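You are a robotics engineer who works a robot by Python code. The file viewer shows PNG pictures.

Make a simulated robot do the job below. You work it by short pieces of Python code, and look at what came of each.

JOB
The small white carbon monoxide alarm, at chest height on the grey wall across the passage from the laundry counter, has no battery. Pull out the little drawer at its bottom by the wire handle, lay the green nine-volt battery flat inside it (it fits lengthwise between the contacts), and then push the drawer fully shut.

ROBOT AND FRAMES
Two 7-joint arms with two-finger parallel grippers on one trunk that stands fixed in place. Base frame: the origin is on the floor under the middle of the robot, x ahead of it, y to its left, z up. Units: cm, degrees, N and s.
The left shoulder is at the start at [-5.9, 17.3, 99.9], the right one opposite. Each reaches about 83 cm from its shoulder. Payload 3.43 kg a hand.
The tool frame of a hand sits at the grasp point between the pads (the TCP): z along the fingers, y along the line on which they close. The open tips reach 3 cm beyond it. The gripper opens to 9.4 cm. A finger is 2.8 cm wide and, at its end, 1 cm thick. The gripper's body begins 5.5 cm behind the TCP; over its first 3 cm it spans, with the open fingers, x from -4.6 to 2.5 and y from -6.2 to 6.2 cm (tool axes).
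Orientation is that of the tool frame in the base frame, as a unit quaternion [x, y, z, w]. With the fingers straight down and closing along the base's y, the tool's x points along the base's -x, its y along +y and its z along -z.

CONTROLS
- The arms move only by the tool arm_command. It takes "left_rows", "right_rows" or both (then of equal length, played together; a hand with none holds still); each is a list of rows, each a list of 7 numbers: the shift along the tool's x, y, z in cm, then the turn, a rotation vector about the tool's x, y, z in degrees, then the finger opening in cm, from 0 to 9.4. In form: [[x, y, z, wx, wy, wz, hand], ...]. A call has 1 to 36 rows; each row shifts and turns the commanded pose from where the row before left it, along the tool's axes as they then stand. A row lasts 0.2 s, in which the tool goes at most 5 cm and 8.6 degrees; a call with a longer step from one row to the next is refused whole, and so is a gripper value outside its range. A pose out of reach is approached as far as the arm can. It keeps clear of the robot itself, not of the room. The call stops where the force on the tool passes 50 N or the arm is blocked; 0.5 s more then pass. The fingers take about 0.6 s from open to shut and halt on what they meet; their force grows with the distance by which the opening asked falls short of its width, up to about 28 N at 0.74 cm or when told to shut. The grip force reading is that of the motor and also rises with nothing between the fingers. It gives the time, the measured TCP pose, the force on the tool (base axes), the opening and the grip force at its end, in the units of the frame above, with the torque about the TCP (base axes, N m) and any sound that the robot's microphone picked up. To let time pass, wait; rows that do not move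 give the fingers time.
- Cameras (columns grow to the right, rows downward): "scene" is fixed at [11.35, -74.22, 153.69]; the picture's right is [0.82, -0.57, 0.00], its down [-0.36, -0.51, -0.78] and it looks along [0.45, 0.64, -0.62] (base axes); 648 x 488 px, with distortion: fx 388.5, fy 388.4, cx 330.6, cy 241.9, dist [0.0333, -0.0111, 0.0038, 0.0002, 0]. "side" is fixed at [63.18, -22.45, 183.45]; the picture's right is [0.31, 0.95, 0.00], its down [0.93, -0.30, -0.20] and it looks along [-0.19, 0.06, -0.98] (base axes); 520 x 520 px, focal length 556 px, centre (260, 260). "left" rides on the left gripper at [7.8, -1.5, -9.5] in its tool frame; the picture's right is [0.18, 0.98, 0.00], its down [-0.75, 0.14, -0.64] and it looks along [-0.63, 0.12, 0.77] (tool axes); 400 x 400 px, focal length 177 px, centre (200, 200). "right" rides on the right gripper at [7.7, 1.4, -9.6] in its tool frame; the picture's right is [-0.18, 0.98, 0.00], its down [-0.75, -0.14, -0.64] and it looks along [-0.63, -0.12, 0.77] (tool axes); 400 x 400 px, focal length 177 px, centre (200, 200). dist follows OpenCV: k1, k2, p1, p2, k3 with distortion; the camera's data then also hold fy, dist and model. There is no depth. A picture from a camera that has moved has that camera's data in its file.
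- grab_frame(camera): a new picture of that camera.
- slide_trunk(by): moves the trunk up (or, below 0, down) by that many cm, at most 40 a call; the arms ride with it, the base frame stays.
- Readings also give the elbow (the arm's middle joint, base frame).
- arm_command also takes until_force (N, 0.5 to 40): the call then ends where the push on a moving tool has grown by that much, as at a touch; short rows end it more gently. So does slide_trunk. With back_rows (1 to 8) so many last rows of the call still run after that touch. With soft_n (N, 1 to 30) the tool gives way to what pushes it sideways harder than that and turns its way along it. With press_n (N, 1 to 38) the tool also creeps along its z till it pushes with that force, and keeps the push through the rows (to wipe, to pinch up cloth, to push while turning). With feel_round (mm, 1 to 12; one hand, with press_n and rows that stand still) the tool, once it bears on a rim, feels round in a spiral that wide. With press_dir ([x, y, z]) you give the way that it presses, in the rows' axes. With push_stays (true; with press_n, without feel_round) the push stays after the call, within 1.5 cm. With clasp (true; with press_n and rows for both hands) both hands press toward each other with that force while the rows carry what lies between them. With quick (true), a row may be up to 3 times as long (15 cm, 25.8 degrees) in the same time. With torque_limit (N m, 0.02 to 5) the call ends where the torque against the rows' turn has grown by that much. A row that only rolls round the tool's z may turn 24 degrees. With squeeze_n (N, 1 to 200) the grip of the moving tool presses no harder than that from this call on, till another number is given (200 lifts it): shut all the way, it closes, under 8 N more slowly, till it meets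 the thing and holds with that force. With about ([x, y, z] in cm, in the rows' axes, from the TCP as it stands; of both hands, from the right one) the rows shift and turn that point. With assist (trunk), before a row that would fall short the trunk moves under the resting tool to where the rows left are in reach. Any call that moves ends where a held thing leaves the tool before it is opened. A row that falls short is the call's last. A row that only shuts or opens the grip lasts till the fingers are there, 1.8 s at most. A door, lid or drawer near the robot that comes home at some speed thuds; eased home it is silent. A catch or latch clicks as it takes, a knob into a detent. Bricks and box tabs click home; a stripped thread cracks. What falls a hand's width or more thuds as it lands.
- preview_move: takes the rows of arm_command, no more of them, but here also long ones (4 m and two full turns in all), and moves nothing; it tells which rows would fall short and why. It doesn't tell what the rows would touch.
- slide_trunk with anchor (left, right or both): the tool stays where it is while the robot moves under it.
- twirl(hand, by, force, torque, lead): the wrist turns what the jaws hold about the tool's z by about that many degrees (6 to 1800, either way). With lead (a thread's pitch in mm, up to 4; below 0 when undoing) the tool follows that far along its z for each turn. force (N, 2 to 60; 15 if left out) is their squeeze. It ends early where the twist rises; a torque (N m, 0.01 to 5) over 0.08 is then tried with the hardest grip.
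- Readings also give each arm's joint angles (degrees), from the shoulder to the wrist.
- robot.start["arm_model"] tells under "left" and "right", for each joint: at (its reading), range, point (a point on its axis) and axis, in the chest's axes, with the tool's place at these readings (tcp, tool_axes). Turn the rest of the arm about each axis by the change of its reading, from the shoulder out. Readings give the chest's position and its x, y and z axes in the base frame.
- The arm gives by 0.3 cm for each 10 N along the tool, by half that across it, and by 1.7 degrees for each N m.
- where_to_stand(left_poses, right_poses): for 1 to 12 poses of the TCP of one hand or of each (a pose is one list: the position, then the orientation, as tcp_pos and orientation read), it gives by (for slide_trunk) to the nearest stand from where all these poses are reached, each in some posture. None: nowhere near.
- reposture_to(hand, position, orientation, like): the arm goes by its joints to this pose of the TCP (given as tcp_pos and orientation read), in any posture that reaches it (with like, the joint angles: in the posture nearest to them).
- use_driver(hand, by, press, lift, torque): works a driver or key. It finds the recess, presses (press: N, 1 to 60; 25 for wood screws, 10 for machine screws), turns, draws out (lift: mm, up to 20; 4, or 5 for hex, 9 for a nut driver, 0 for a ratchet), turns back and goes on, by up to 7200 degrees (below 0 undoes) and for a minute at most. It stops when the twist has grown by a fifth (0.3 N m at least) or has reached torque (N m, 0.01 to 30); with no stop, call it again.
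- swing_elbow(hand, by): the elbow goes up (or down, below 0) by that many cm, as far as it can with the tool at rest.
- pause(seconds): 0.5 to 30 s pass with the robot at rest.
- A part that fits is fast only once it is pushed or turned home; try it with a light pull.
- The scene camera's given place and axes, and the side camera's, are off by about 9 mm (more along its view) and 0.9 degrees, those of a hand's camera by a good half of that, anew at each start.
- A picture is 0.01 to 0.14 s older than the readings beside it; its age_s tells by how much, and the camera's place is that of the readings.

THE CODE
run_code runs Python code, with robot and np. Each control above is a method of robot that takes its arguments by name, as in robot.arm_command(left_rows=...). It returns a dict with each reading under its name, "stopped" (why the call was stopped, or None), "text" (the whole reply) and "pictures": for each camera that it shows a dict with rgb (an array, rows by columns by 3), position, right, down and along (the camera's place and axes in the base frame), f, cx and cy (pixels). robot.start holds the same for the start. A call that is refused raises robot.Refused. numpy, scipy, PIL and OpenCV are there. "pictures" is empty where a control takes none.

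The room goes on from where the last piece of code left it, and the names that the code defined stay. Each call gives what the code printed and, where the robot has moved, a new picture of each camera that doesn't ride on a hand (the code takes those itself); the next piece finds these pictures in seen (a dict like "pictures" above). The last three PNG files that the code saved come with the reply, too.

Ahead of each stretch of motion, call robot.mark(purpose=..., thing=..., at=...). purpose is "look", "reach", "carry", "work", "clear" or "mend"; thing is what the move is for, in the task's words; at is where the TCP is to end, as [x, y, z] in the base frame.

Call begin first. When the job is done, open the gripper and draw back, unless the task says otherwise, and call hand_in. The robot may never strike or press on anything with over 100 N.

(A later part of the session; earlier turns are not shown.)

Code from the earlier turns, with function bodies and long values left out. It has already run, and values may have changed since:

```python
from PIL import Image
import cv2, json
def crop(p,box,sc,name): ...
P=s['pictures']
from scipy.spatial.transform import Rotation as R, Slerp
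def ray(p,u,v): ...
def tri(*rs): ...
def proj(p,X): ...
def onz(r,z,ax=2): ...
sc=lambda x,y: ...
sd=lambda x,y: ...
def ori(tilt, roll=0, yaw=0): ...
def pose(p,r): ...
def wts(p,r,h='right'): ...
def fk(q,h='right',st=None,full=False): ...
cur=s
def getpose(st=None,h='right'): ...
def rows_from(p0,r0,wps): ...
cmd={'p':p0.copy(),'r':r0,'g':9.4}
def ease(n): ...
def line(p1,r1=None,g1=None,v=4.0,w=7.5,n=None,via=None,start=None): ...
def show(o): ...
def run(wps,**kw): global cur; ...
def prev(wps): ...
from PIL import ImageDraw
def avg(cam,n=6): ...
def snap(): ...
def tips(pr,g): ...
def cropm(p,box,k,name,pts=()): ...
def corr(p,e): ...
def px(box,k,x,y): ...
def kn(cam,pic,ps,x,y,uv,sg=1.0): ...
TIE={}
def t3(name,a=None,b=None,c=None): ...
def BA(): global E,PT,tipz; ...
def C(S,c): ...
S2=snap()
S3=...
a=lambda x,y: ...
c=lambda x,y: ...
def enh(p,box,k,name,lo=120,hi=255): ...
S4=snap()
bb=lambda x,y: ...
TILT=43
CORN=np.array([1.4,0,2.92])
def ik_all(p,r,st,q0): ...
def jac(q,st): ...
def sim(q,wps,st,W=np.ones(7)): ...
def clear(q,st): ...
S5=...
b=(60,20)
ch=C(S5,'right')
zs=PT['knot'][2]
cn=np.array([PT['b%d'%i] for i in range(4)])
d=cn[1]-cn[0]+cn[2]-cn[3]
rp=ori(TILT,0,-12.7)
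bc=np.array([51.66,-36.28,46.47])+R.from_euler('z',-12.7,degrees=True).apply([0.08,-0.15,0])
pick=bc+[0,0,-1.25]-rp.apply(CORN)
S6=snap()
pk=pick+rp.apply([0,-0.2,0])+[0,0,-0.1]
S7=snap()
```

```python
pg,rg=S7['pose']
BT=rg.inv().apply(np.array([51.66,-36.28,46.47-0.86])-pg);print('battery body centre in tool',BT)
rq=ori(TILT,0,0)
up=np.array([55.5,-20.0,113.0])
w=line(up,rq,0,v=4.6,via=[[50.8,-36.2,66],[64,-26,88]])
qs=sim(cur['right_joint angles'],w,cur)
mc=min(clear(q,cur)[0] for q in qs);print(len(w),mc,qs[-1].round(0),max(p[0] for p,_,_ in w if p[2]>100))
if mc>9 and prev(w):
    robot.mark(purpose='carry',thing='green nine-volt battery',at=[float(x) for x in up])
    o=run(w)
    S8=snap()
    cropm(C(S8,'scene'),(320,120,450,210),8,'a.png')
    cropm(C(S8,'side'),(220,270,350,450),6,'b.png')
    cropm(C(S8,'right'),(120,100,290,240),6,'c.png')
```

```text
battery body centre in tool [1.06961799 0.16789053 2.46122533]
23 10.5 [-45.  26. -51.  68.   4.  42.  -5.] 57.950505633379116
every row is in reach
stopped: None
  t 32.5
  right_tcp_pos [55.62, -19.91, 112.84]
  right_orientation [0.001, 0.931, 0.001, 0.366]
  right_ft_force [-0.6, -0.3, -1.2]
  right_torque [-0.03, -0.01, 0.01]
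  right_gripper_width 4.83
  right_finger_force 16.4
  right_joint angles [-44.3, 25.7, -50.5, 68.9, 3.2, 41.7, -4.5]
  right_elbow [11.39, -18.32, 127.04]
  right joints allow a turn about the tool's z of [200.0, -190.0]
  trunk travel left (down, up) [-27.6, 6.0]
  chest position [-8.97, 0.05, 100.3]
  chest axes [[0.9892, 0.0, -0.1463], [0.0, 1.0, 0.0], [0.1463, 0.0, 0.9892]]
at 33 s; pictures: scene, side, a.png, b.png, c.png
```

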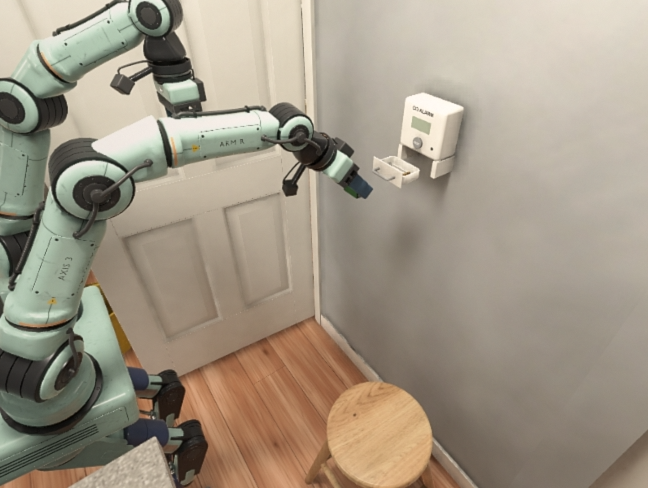

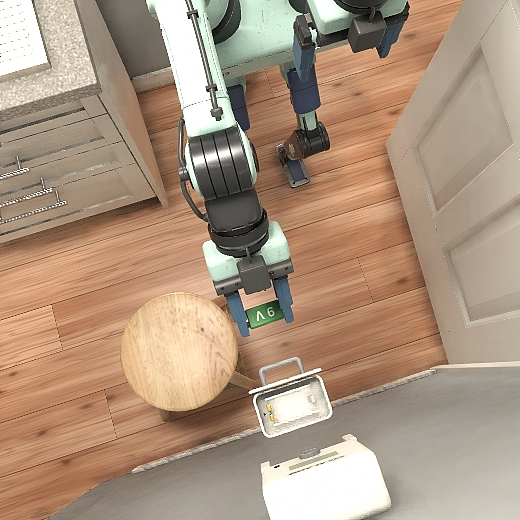

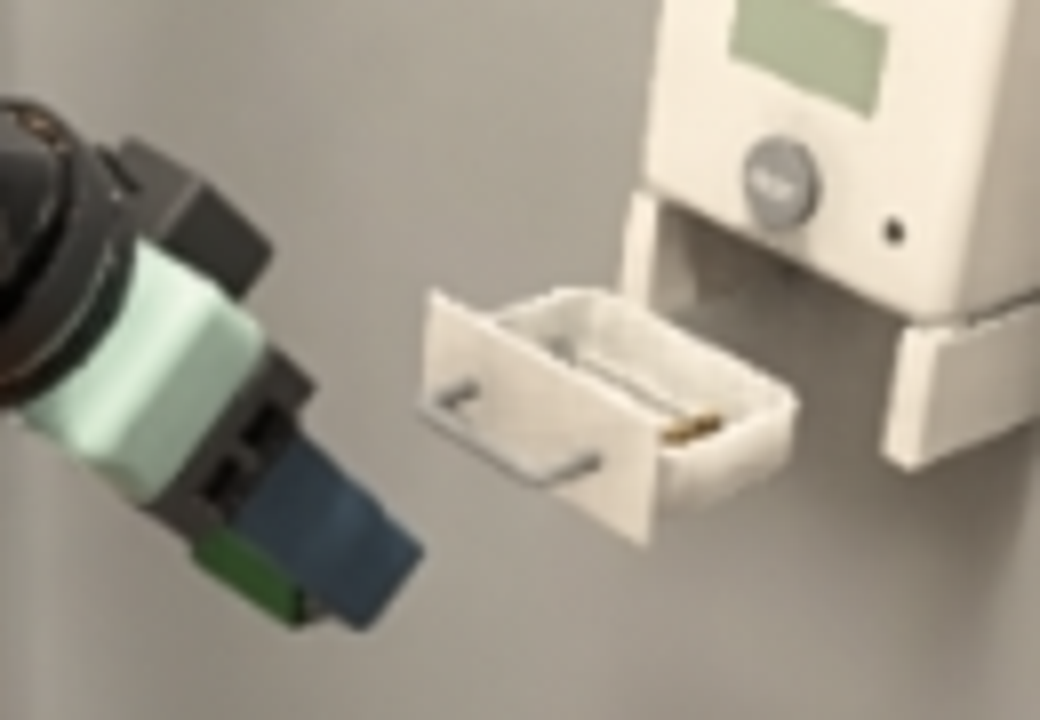

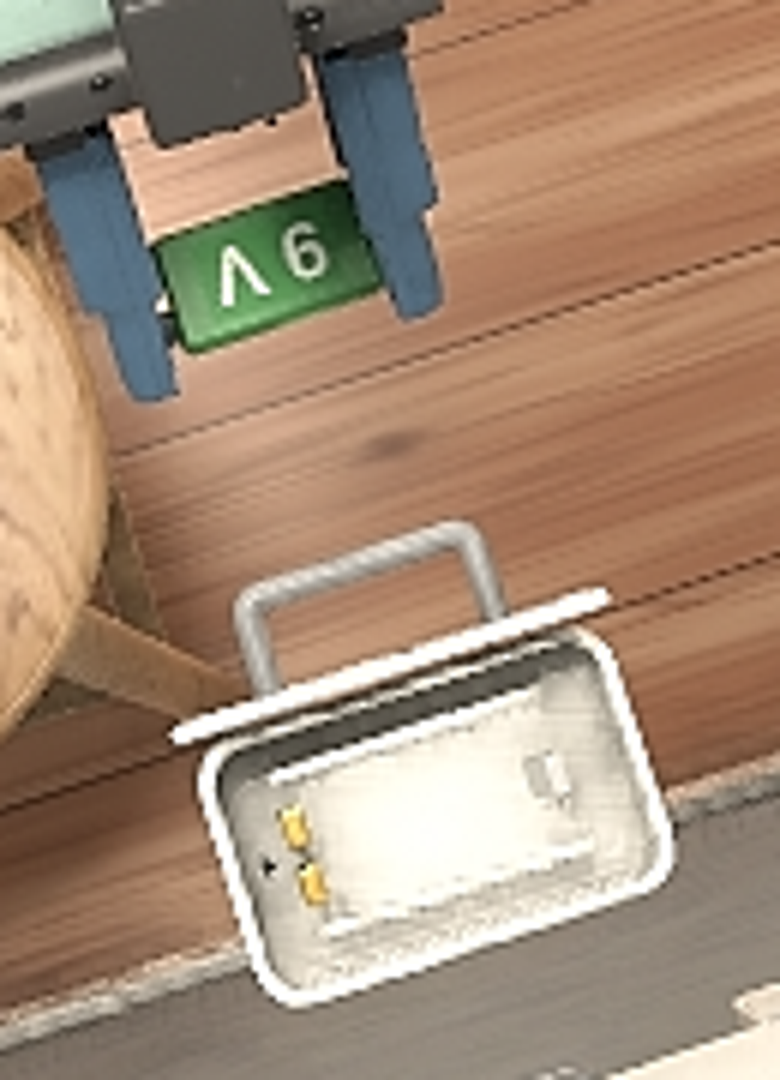

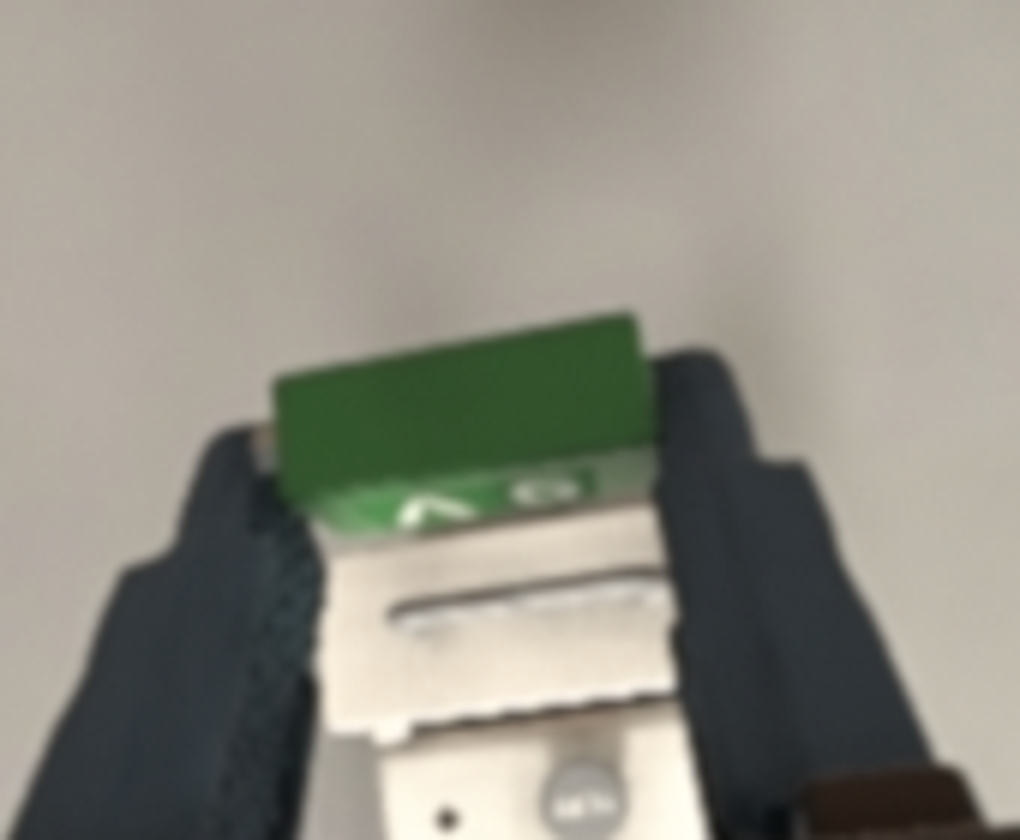

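```python
robot.mark(purpose='carry',thing='green nine-volt battery',at=[55.6,-19.9,118.8])
o=robot.slide_trunk(by=5.9);cur=o;show(o);print(o['left_tcp_pos'])
cmd['p'],cmd['r']=getpose(o)
S9=snap()
def bcorn(ps):
    p,r=ps;Rb=r*rg.inv()*R.from_euler('z',-12.7,degrees=True);c=p+r.apply(BT)
    return [c+Rb.apply([x,y,z]) for z in(0.86,-0.86) for x in(-1.3,1.3) for y in(-2.25,2.25)]
cropm(C(S9,'scene'),(320,110,450,200),8,'a.png',tips(S9['pose'],4.83))
cropm(C(S9,'side'),(220,270,350,450),6,'b.png',bcorn(S9['pose'])[:4]+tips(S9['pose'],4.83))
cropm(C(S9,'right'),(120,70,290,240),6,'c.png',bcorn(S9['pose']))
```

```text
stopped: None
  t 34.0
  right_tcp_pos [55.19, -19.96, 118.89]
  right_orientation [0.002, 0.93, 0.0, 0.368]
  right_ft_force [-0.2, -0.8, -0.1]
  right_torque [-0.03, -0.04, 0.0]
  right_gripper_width 4.83
  right_finger_force 15.8
  right_joint angles [-36.2, 18.2, -33.7, 81.7, -16.0, 37.7, 8.2]
  right_elbow [11.48, -21.86, 135.09]
  trunk travel left (down, up) [-33.5, 0.1]
  chest position [-5.22, -0.18, 106.26]
  chest axes [[0.9977, 0.0, -0.0673], [0.0, 1.0, 0.0], [0.0673, 0.0, 0.9977]]
[29.33, -1.21, 128.66]
at 34 s; pictures: scene, side, a.png, b.png, c.png
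```

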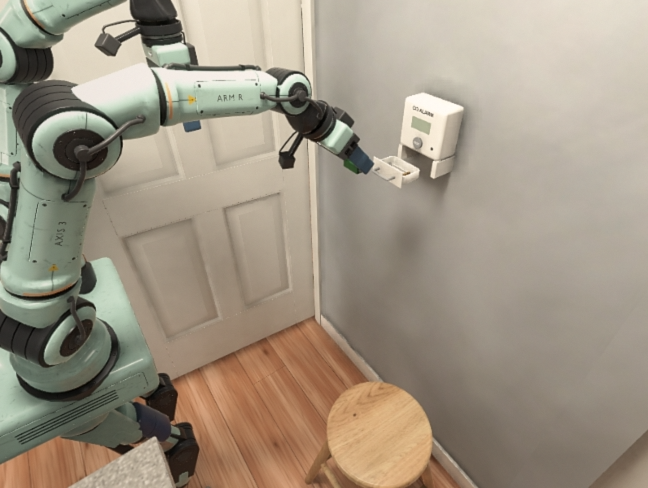

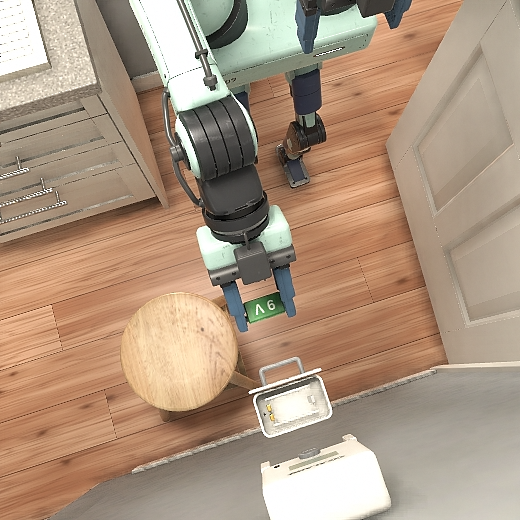

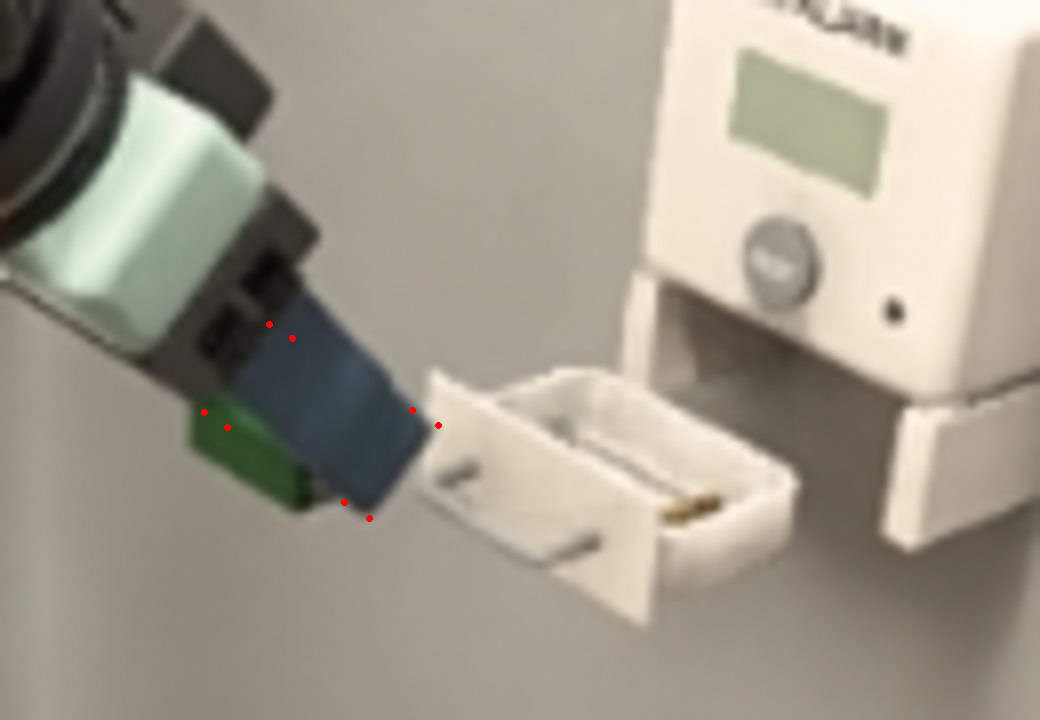

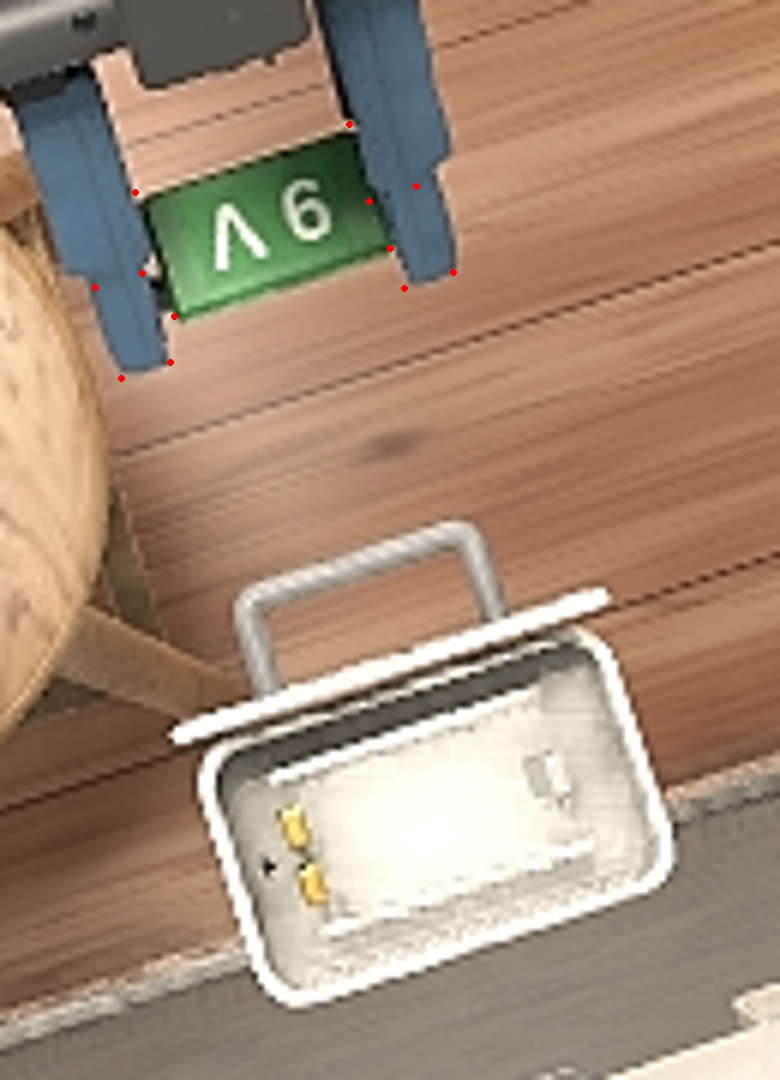

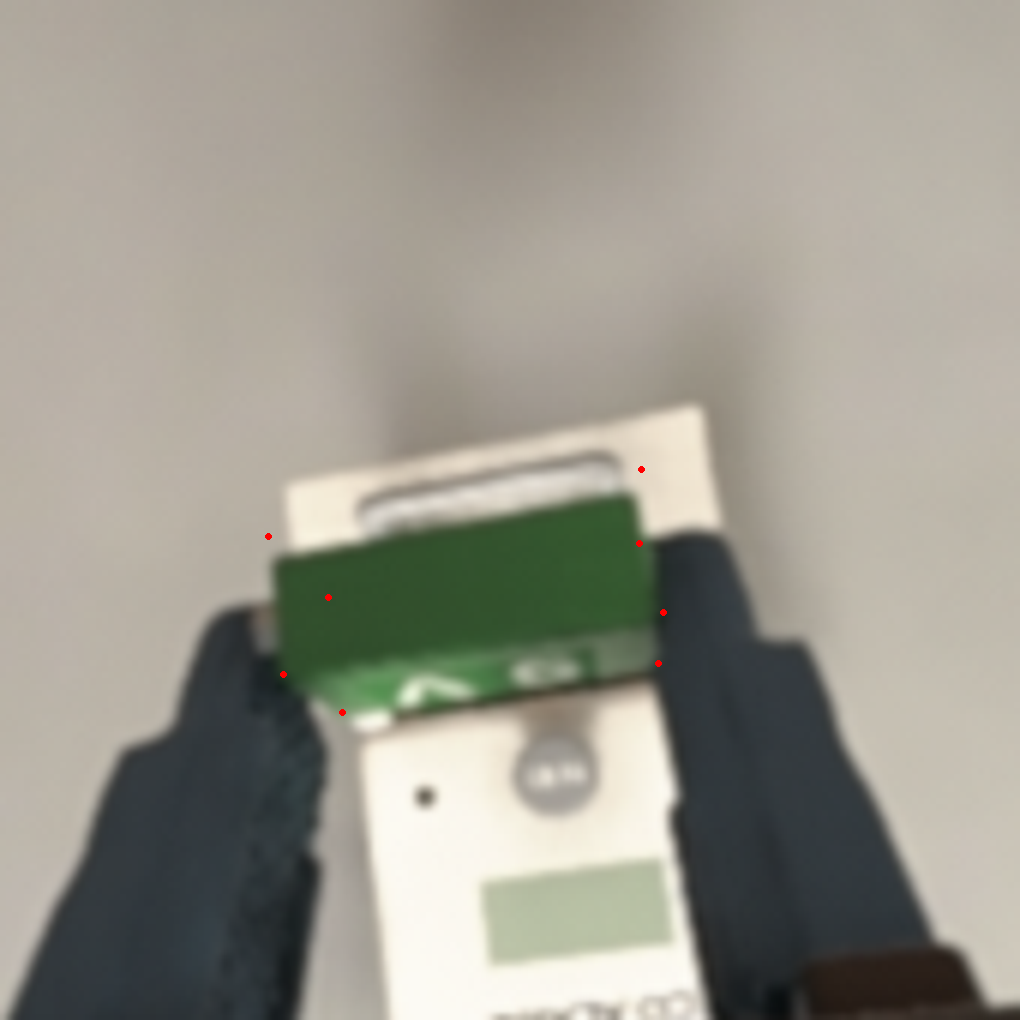

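```python
cd=C(S9,'side');cs=C(S9,'scene');ch=C(S9,'right')
b=lambda x,y:ray(cd,*px((220,270),6,x,y)); a=lambda x,y:ray(cs,*px((320,110),8,x,y)); c=lambda x,y:ray(ch,*px((120,70),6,x,y))
print('front top L',tri(a(433,370),b(606,596)),'R',tri(a(657,498),b(175,736)))
print('front bot L',onz(c(702,403),65.08,0),'R',onz(c(285,485),65.08,0),tri(c(285,485),a(646,626)))
print('brass',tri(a(708,500),b(314,886)),tri(a(677,510),b(294,828)))
for n,uv,z in [('rim R',(232,880),112.7),('rim L',(638,750),112.7),('rim back',(480,948),112.7),('rim front',(400,693),112.7),
  ('rib f R',(272,781),111),('rib f L',(537,690),111),('rib b R',(322,931),111),('rib b L',(592,845),111),('brass1 in',(305,825),112),('brass2 in',(325,883),112),('spring top',(556,770),111.8),('spring in',(530,778),111.3)]:
    print(n,onz(b(*uv),z))
pz=S9['pose'][0]+S9['pose'][1].apply(BT);print('model',pz)
print([onz(b(*uv),pz[2]+0.95) for uv in((141,200),(355,129),(393,250),(179,322))])
BT=BT+S9['pose'][1].inv().apply([0.1,0,0.1])
off=rq.apply(BT);print(off)
seat=np.array([68.4-off[0],-20.05,110.4+0.86-off[2]]);print(seat)
hov=seat+[0,0,2.5]
w=line(hov,rq,0,v=2.2,via=[[66,-20.05,118.9],[hov[0],-20.05,118.6]])
for p,_,_ in w: print((p+off).round(2))
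prev(w+line(seat,rq,0,start=w[-1]));print([q.round(0) for q in sim(cur['right_joint angles'],w,cur)[-4:]])
```

```text
front top L (array([ 65.2 , -15.33, 113.85]), [0.01, 0.01]) R (array([ 65.13, -24.52, 113.95]), [0.05, 0.05])
front bot L [ 65.08 -15.37 110.1 ] R [ 65.08 -24.73 110.2 ] (array([ 65.05, -24.72, 110.21]), [0.01, 0.01])
brass (array([ 68.96, -22.77, 111.88]), [0.01, 0.01]) (array([ 67.73, -22.81, 111.99]), [0.01, 0.01])
rim R [ 68.28 -24.34 112.7 ]
rim L [ 68.37 -15.59 112.7 ]
rim back [ 71.09 -19.94 112.7 ]
rim front [ 65.79 -19.9  112.7 ]
rib f R [ 66.74 -22.97 111.  ]
rib f L [ 66.67 -17.06 111.  ]
rib b R [ 69.95 -22.91 111.  ]
rib b L [ 70.02 -16.98 111.  ]
brass1 in [ 67.74 -22.58 112.  ]
brass2 in [ 68.97 -22.55 112.  ]
spring top [ 68.29 -17.26 111.8 ]
spring in [ 68.32 -17.8  111.3 ]
model [ 56.09473095 -19.79175487 116.36352904]
[array([ 54.98, -21.97, 117.31]), array([ 54.93, -17.48, 117.31]), array([ 57.45, -17.52, 117.31]), array([ 57.52, -21.98, 117.31])]
[ 0.99659058  0.16840956 -2.42981428]
[ 67.40340942 -20.05       113.68981428]
[ 56.57 -19.79 116.46]
[ 57.6  -19.8  116.46]
[ 59.12 -19.82 116.45]
[ 60.97 -19.83 116.43]
[ 62.98 -19.85 116.37]
[ 64.99 -19.86 116.23]
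[ 66.81 -19.87 115.9 ]
[ 68.08 -19.88 115.11]
[ 68.39 -19.88 114.14]
[ 68.4  -19.88 113.76]
every row is in reach
[array([-18.,  42., -25.,  41.,  -2.,  52.,  -2.]), array([-16.,  47., -25.,  34.,  -1.,  55.,  -2.]), array([-16.,  47., -24.,  35.,  -1.,  53.,  -2.]), array([-16.,  47., -25.,  37.,  -1.,  52.,  -2.])]
at 34 s; pictures: scene, side
```

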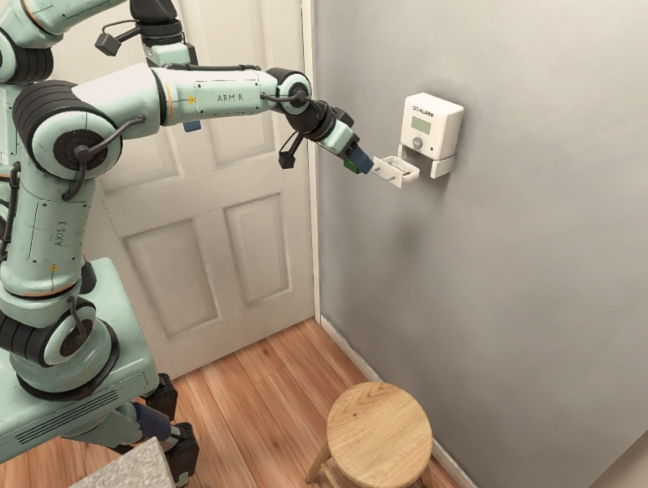

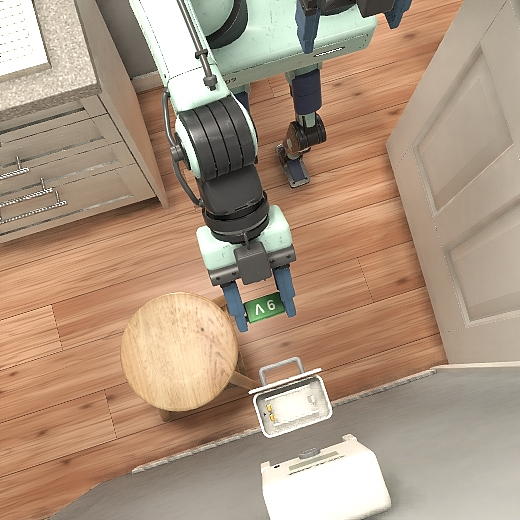

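```python
seat=np.array([68.38-off[0],-20.12,110.4+0.86-off[2]]);hov=seat+[0,0,2.3]
w=line(hov,rq,0,v=1.9,via=[[66,-20.12,118.9],[hov[0],-20.12,118.6]])
robot.mark(purpose='carry',thing='green nine-volt battery',at=[float(x) for x in hov])
o=run(w)
S10=snap()
cropm(C(S10,'scene'),(350,120,450,200),10,'a.png')
cropm(C(S10,'side'),(240,350,350,450),10,'b.png')
cropm(C(S10,'right'),(90,70,320,240),5,'c.png')
```

```text
stopped: None
  t 36.6
  right_tcp_pos [67.61, -20.09, 115.97]
  right_orientation [-0.002, 0.931, 0.002, 0.366]
  right_ft_force [-0.4, -0.3, -0.2]
  right_torque [-0.01, 0.01, -0.01]
  right_gripper_width 4.83
  right_finger_force 16.9
  right_joint angles [-15.5, 46.0, -23.5, 37.6, -1.4, 51.5, -2.6]
  right_elbow [24.48, -18.93, 125.11]
  right joints allow a turn about the tool's z of [190.0, -180.0]
  trunk travel left (down, up) [-33.5, 0.1]
  chest position [-5.01, -0.07, 106.22]
  chest axes [[0.9976, 0.0, -0.0685], [0.0, 1.0, 0.0001], [0.0685, -0.0001, 0.9976]]
at 37 s; pictures: scene, side, a.png, b.png, c.png
```

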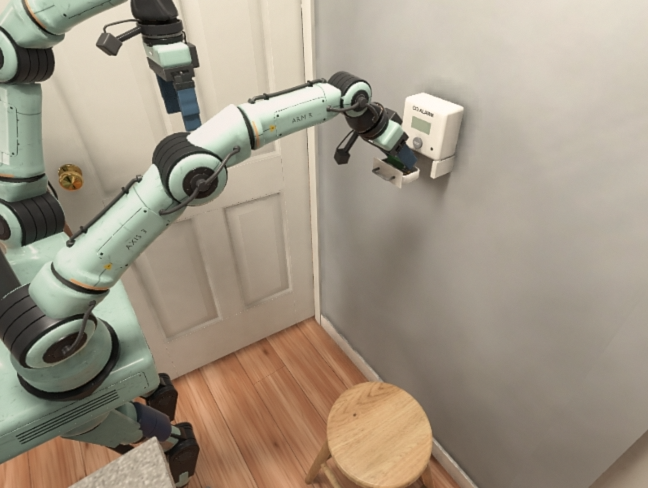

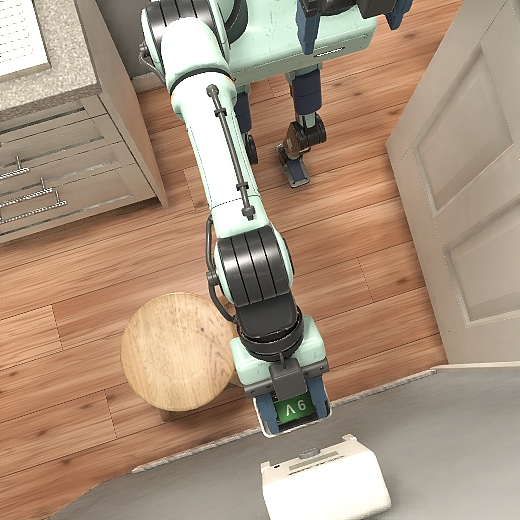

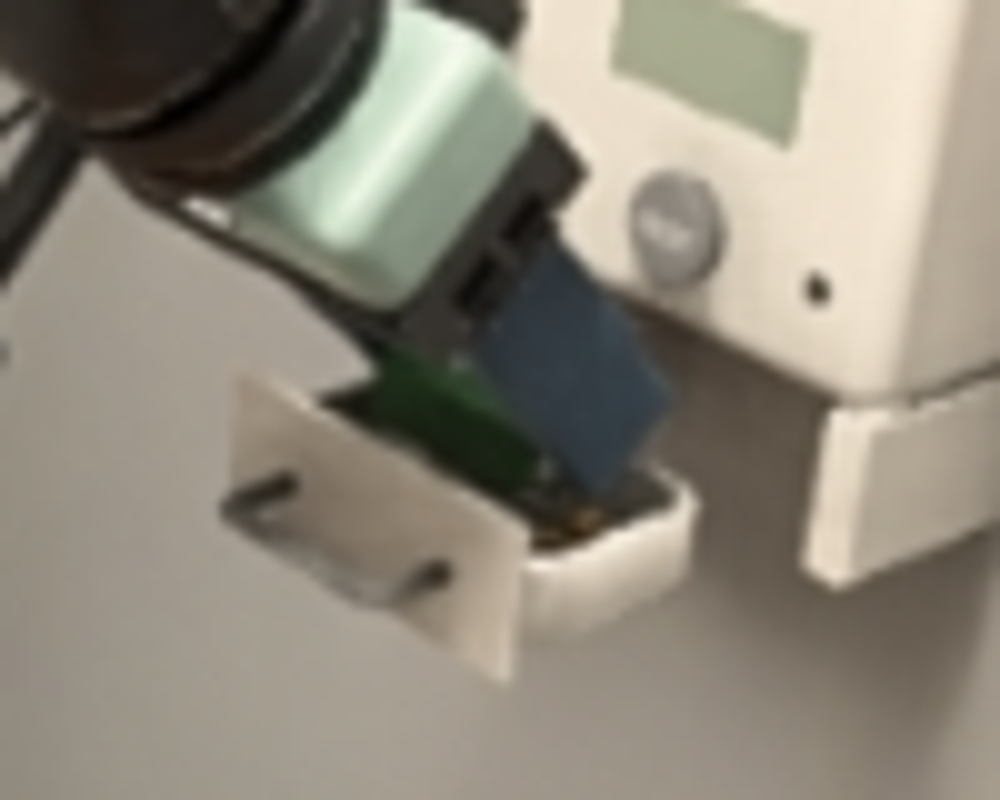

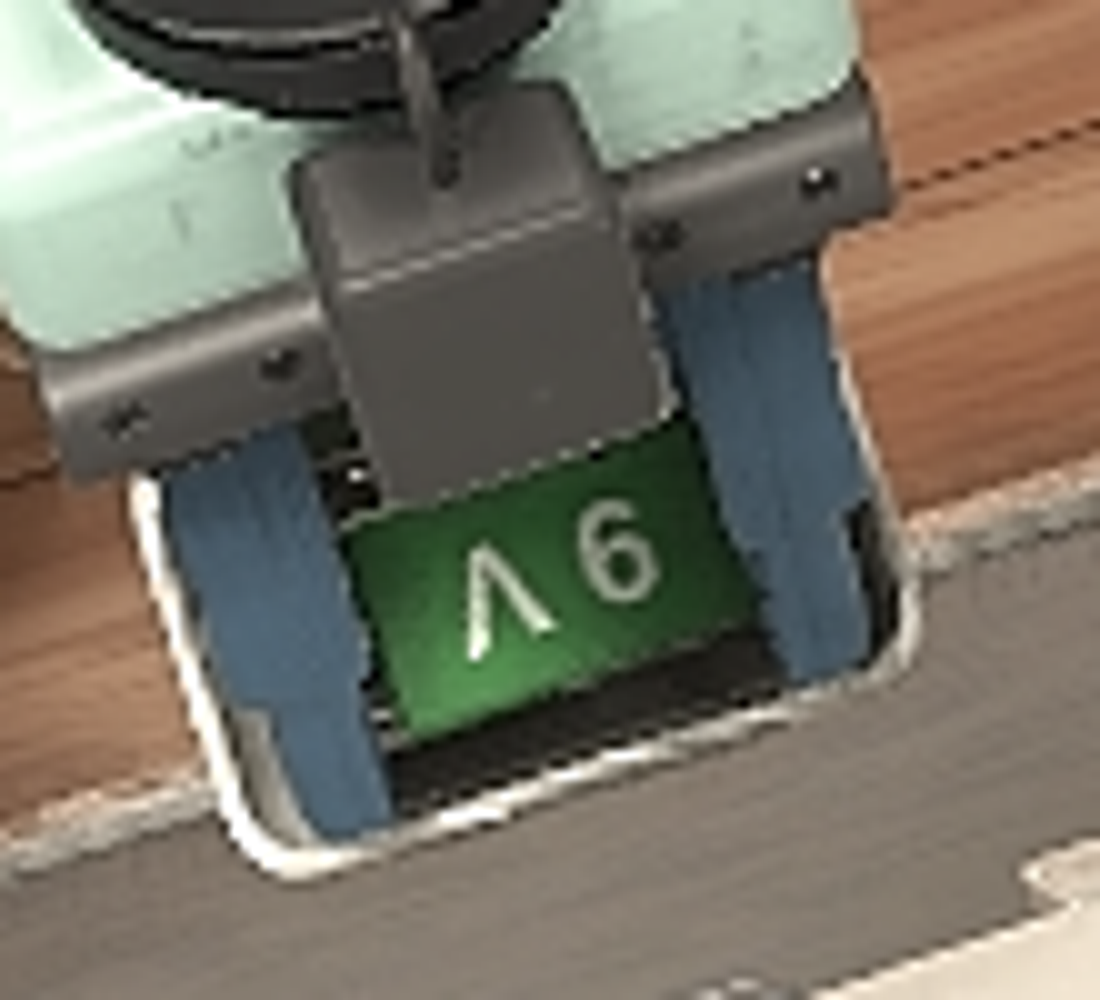

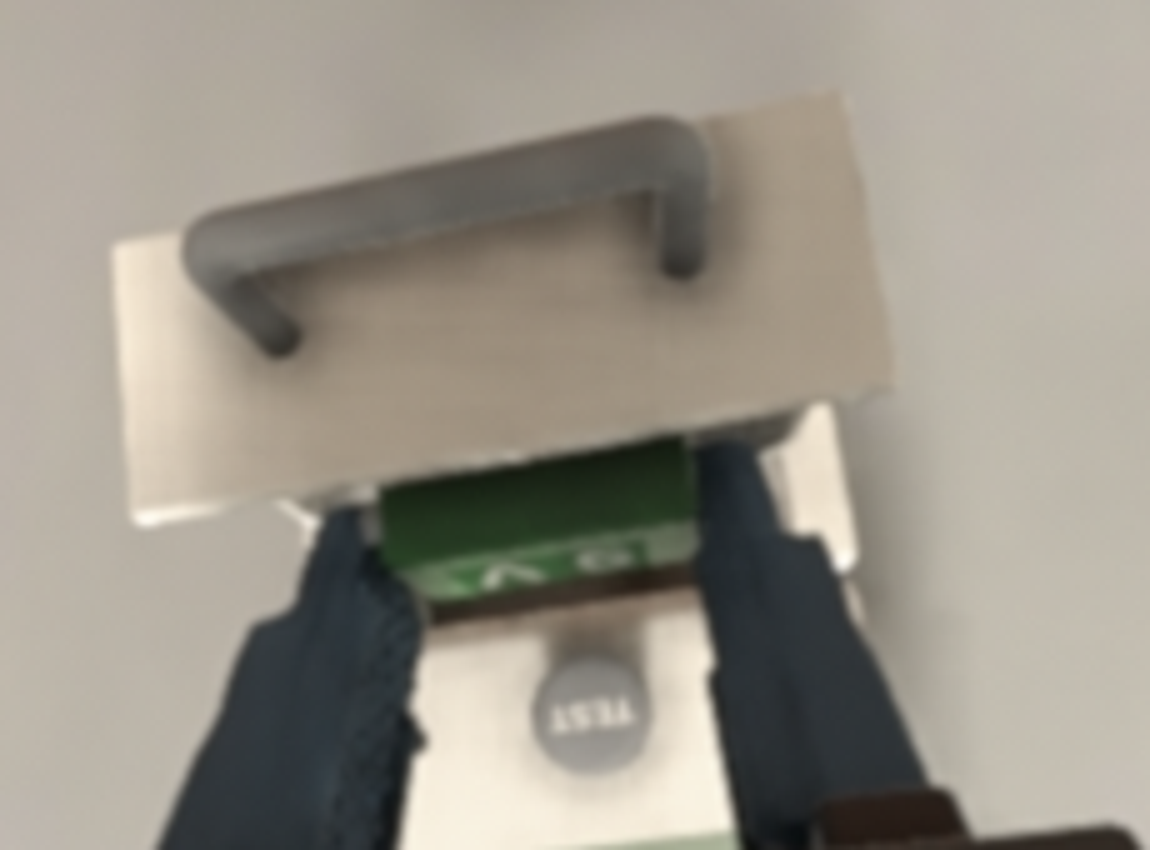

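```python
cd=C(S10,'side');ch=C(S10,'right')
b=lambda x,y:ray(cd,*px((240,350),10,x,y)); c=lambda x,y:ray(ch,*px((90,70),5,x,y))
pz=S10['pose'][0]+S10['pose'][1].apply(BT);print('model',pz)
print([onz(b(*uv),pz[2]+0.86) for uv in((342,538),(695,422),(762,620),(412,745))])
print('rim',onz(b(205,745),112.7),onz(b(885,510),112.7),onz(b(600,772),112.7))
print('plate',[onz(c(*uv),65.08,0) for uv in((110,245),(843,90),(893,382),(133,518))])
print('roots',[onz(c(*uv),65.08,0) for uv in((281,340),(682,260))])
print((S10['pose'][1]*rq.inv()).as_rotvec(degrees=True))
```

```text
model [ 68.60238655 -19.91095323 113.5392258 ]
[array([ 67.31, -22.06, 114.4 ]), array([ 67.32, -17.59, 114.4 ]), array([ 69.75, -17.56, 114.4 ]), array([ 69.84, -22.01, 114.4 ])]
rim [ 69.23 -24.41 112.7 ] [ 69.13 -15.57 112.7 ] [ 71.   -19.91 112.7 ]
plate [array([ 65.08, -24.79, 110.17]), array([ 65.08, -15.53, 110.17]), array([ 65.08, -15.59, 113.78]), array([ 65.08, -24.72, 113.83])]
roots [array([ 65.08, -22.62, 111.9 ]), array([ 65.08, -17.66, 111.87])]
[0.12919346 0.07787263 0.29712462]
at 37 s; pictures: none, as the robot has not moved
```

```python
h0=cmd['p'].copy();tg=h0+[-0.15,-0.06,-2.4]
robot.mark(purpose='carry',thing='green nine-volt battery',at=[float(x) for x in tg])
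w=[]
for dz in np.linspace(0.17,2.4,14):
    k=min(1,dz/0.5);w.append((h0+[-0.15*k,-0.06*k,-dz],rq,0))
o=run(w,until_force=3)
S11=snap()
cropm(C(S11,'scene'),(350,120,450,200),10,'a.png')
cropm(C(S11,'side'),(240,350,350,450),10,'b.png')
cropm(C(S11,'right'),(90,70,320,240),5,'c.png')
```

```text
stopped: stopped in row 7 (right hand): the force on the tool changed by as much as was asked; the commanded pose now lies on the row's line, as far along as the tool got
  t 38.6
  right_tcp_pos [67.52, -20.25, 115.12]
  right_orientation [-0.001, 0.931, 0.003, 0.366]
  right_ft_force [0.1, -0.1, 0.4]
  right_torque [0.03, -0.02, 0.02]
  right_gripper_width 4.83
  right_finger_force 16.6
  right_joint angles [-15.7, 45.3, -23.5, 40.2, -1.6, 49.6, -2.5]
  right_elbow [24.25, -19.18, 125.32]
  right joints allow a turn about the tool's z of [190.0, -180.0]
  trunk travel left (down, up) [-33.5, 0.1]
  chest position [-5.02, -0.06, 106.21]
  chest axes [[0.9977, 0.0, -0.0685], [0.0, 1.0, 0.0], [0.0685, 0.0, 0.9977]]
  stopped in row 7 (right hand) the force on the tool changed by as much as was asked; the commanded pose now lies on the row's line, as far along as the tool got
at 39 s; pictures: scene, side, a.png, b.png, c.png
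```

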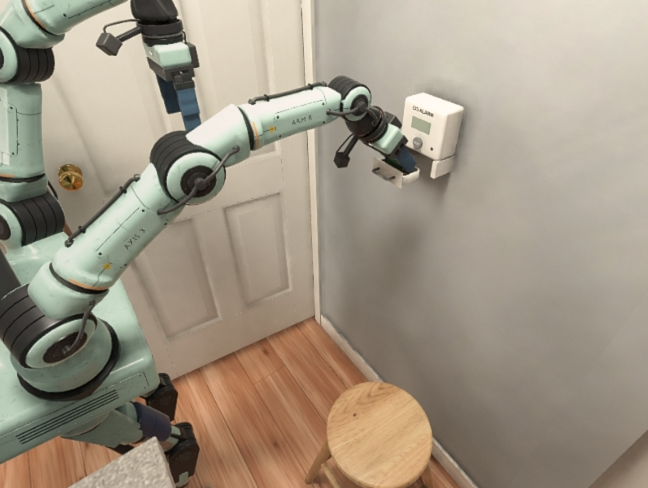

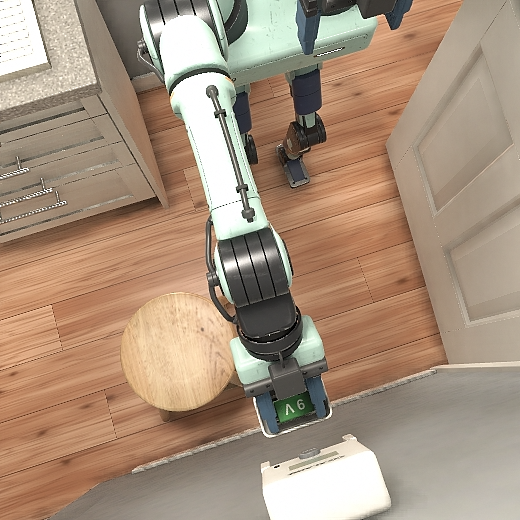

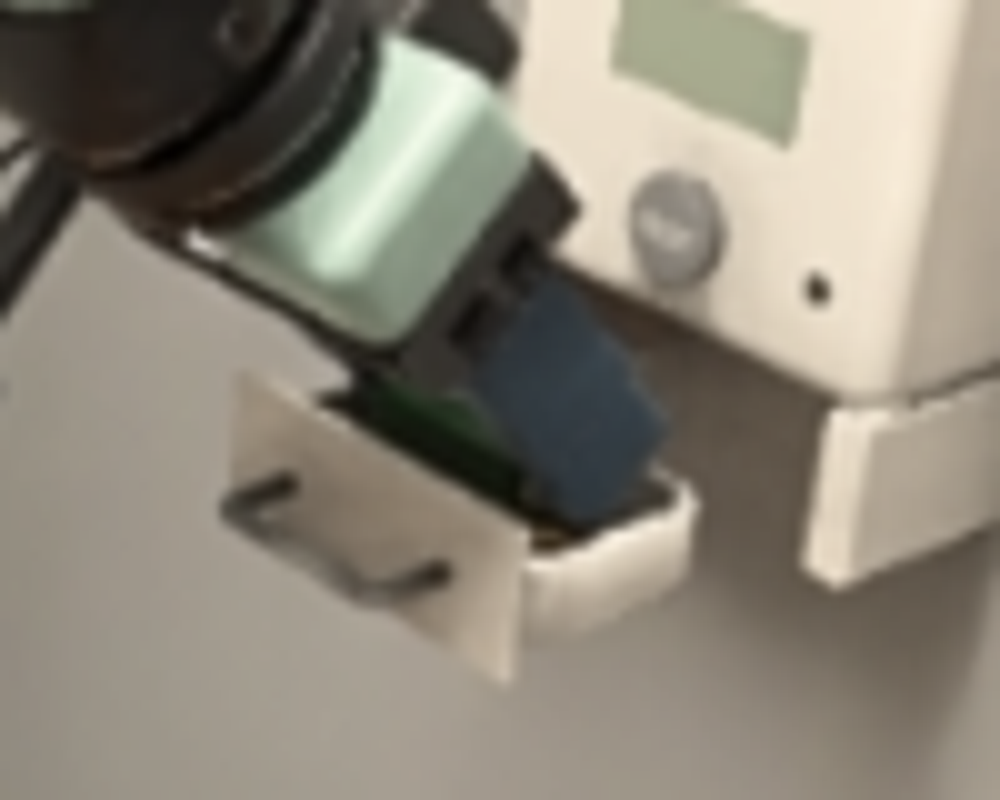

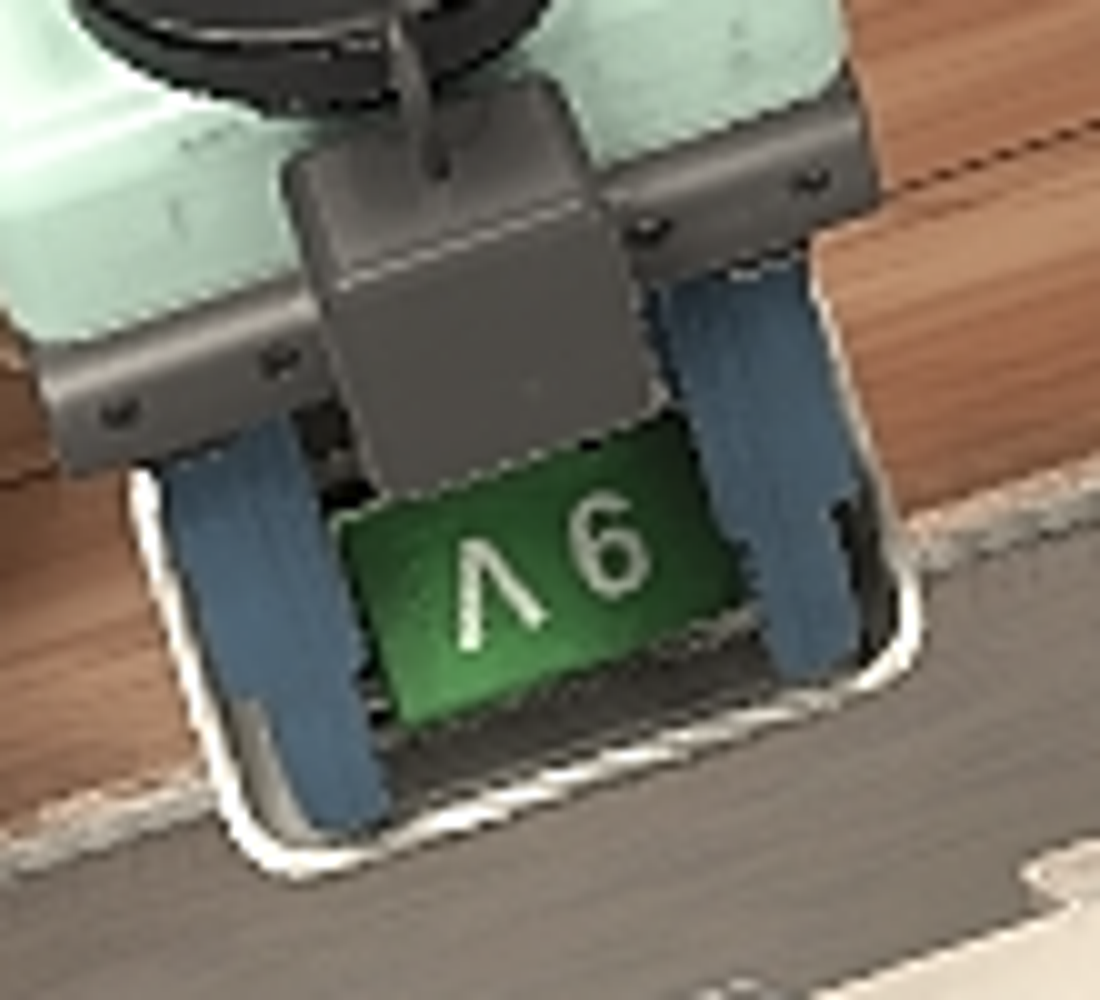

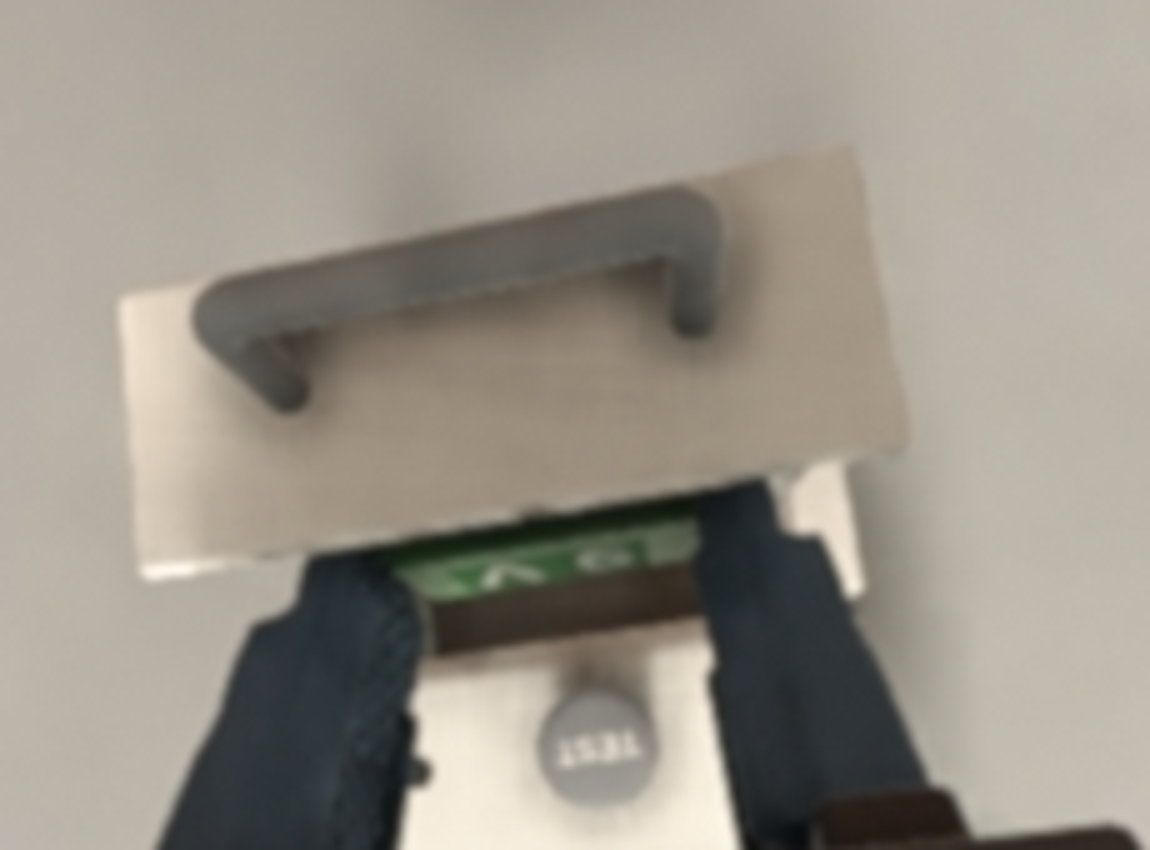

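```python
def rect(p,z,dx=0,x0=65.0,x1=71.5,y0=-25,y1=-15,k=100):
    xs=np.arange(x0,x1,1/k);ys=np.arange(y0,y1,1/k);X,Y=np.meshgrid(xs,ys,indexing='ij')
    D=np.stack([X+dx,Y,np.full_like(X,z)],-1)-p['position'];al=D@p['along']
    u=p['cx']+p['f']*(D@p['right'])/al-0.5;v=p['cy']+p['f']*(D@p['down'])/al-0.5
    return cv2.remap(p['rgb'].astype(np.float32),u.astype(np.float32),v.astype(np.float32),cv2.INTER_CUBIC)
def grid(im,name,x0=65,y0=-25,k=100):
    im=Image.fromarray(np.clip(im,0,255).astype(np.uint8));d=ImageDraw.Draw(im)
    for y in range(-24,-15):
        d.text(((y-y0)*k+2,2),str(y),fill='red')
        for x in range(66,72): d.ellipse([(y-y0)*k-2,(x-x0)*k-2,(y-y0)*k+2,(x-x0)*k+2],fill='red')
    for x in range(66,72): d.text((2,(x-x0)*k),str(x),fill='red')
    im.save(name)
e=(rect(C(S9,'side'),111.8)+rect(C(S8,'side'),111.8)+2*rect(C(S3,'side'),111.8,dx=2.03))/4
grid((e-120)*1.9,'a.png')
S11['side']=avg('side',12)
grid(255*(np.clip(rect(C(S11,'side'),113.4),0,255)/255)**0.6,'b.png')
im=(S9['scene']['rgb'].astype(float)+S8['scene']['rgb']+S5['scene']['rgb']+S6['scene']['rgb']+S7['scene']['rgb'])/5
enh({'rgb':im},(378,150,424,184),22,'c.png',60,240)
```

```text
at 39 s; pictures: a.png, b.png, c.png
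```

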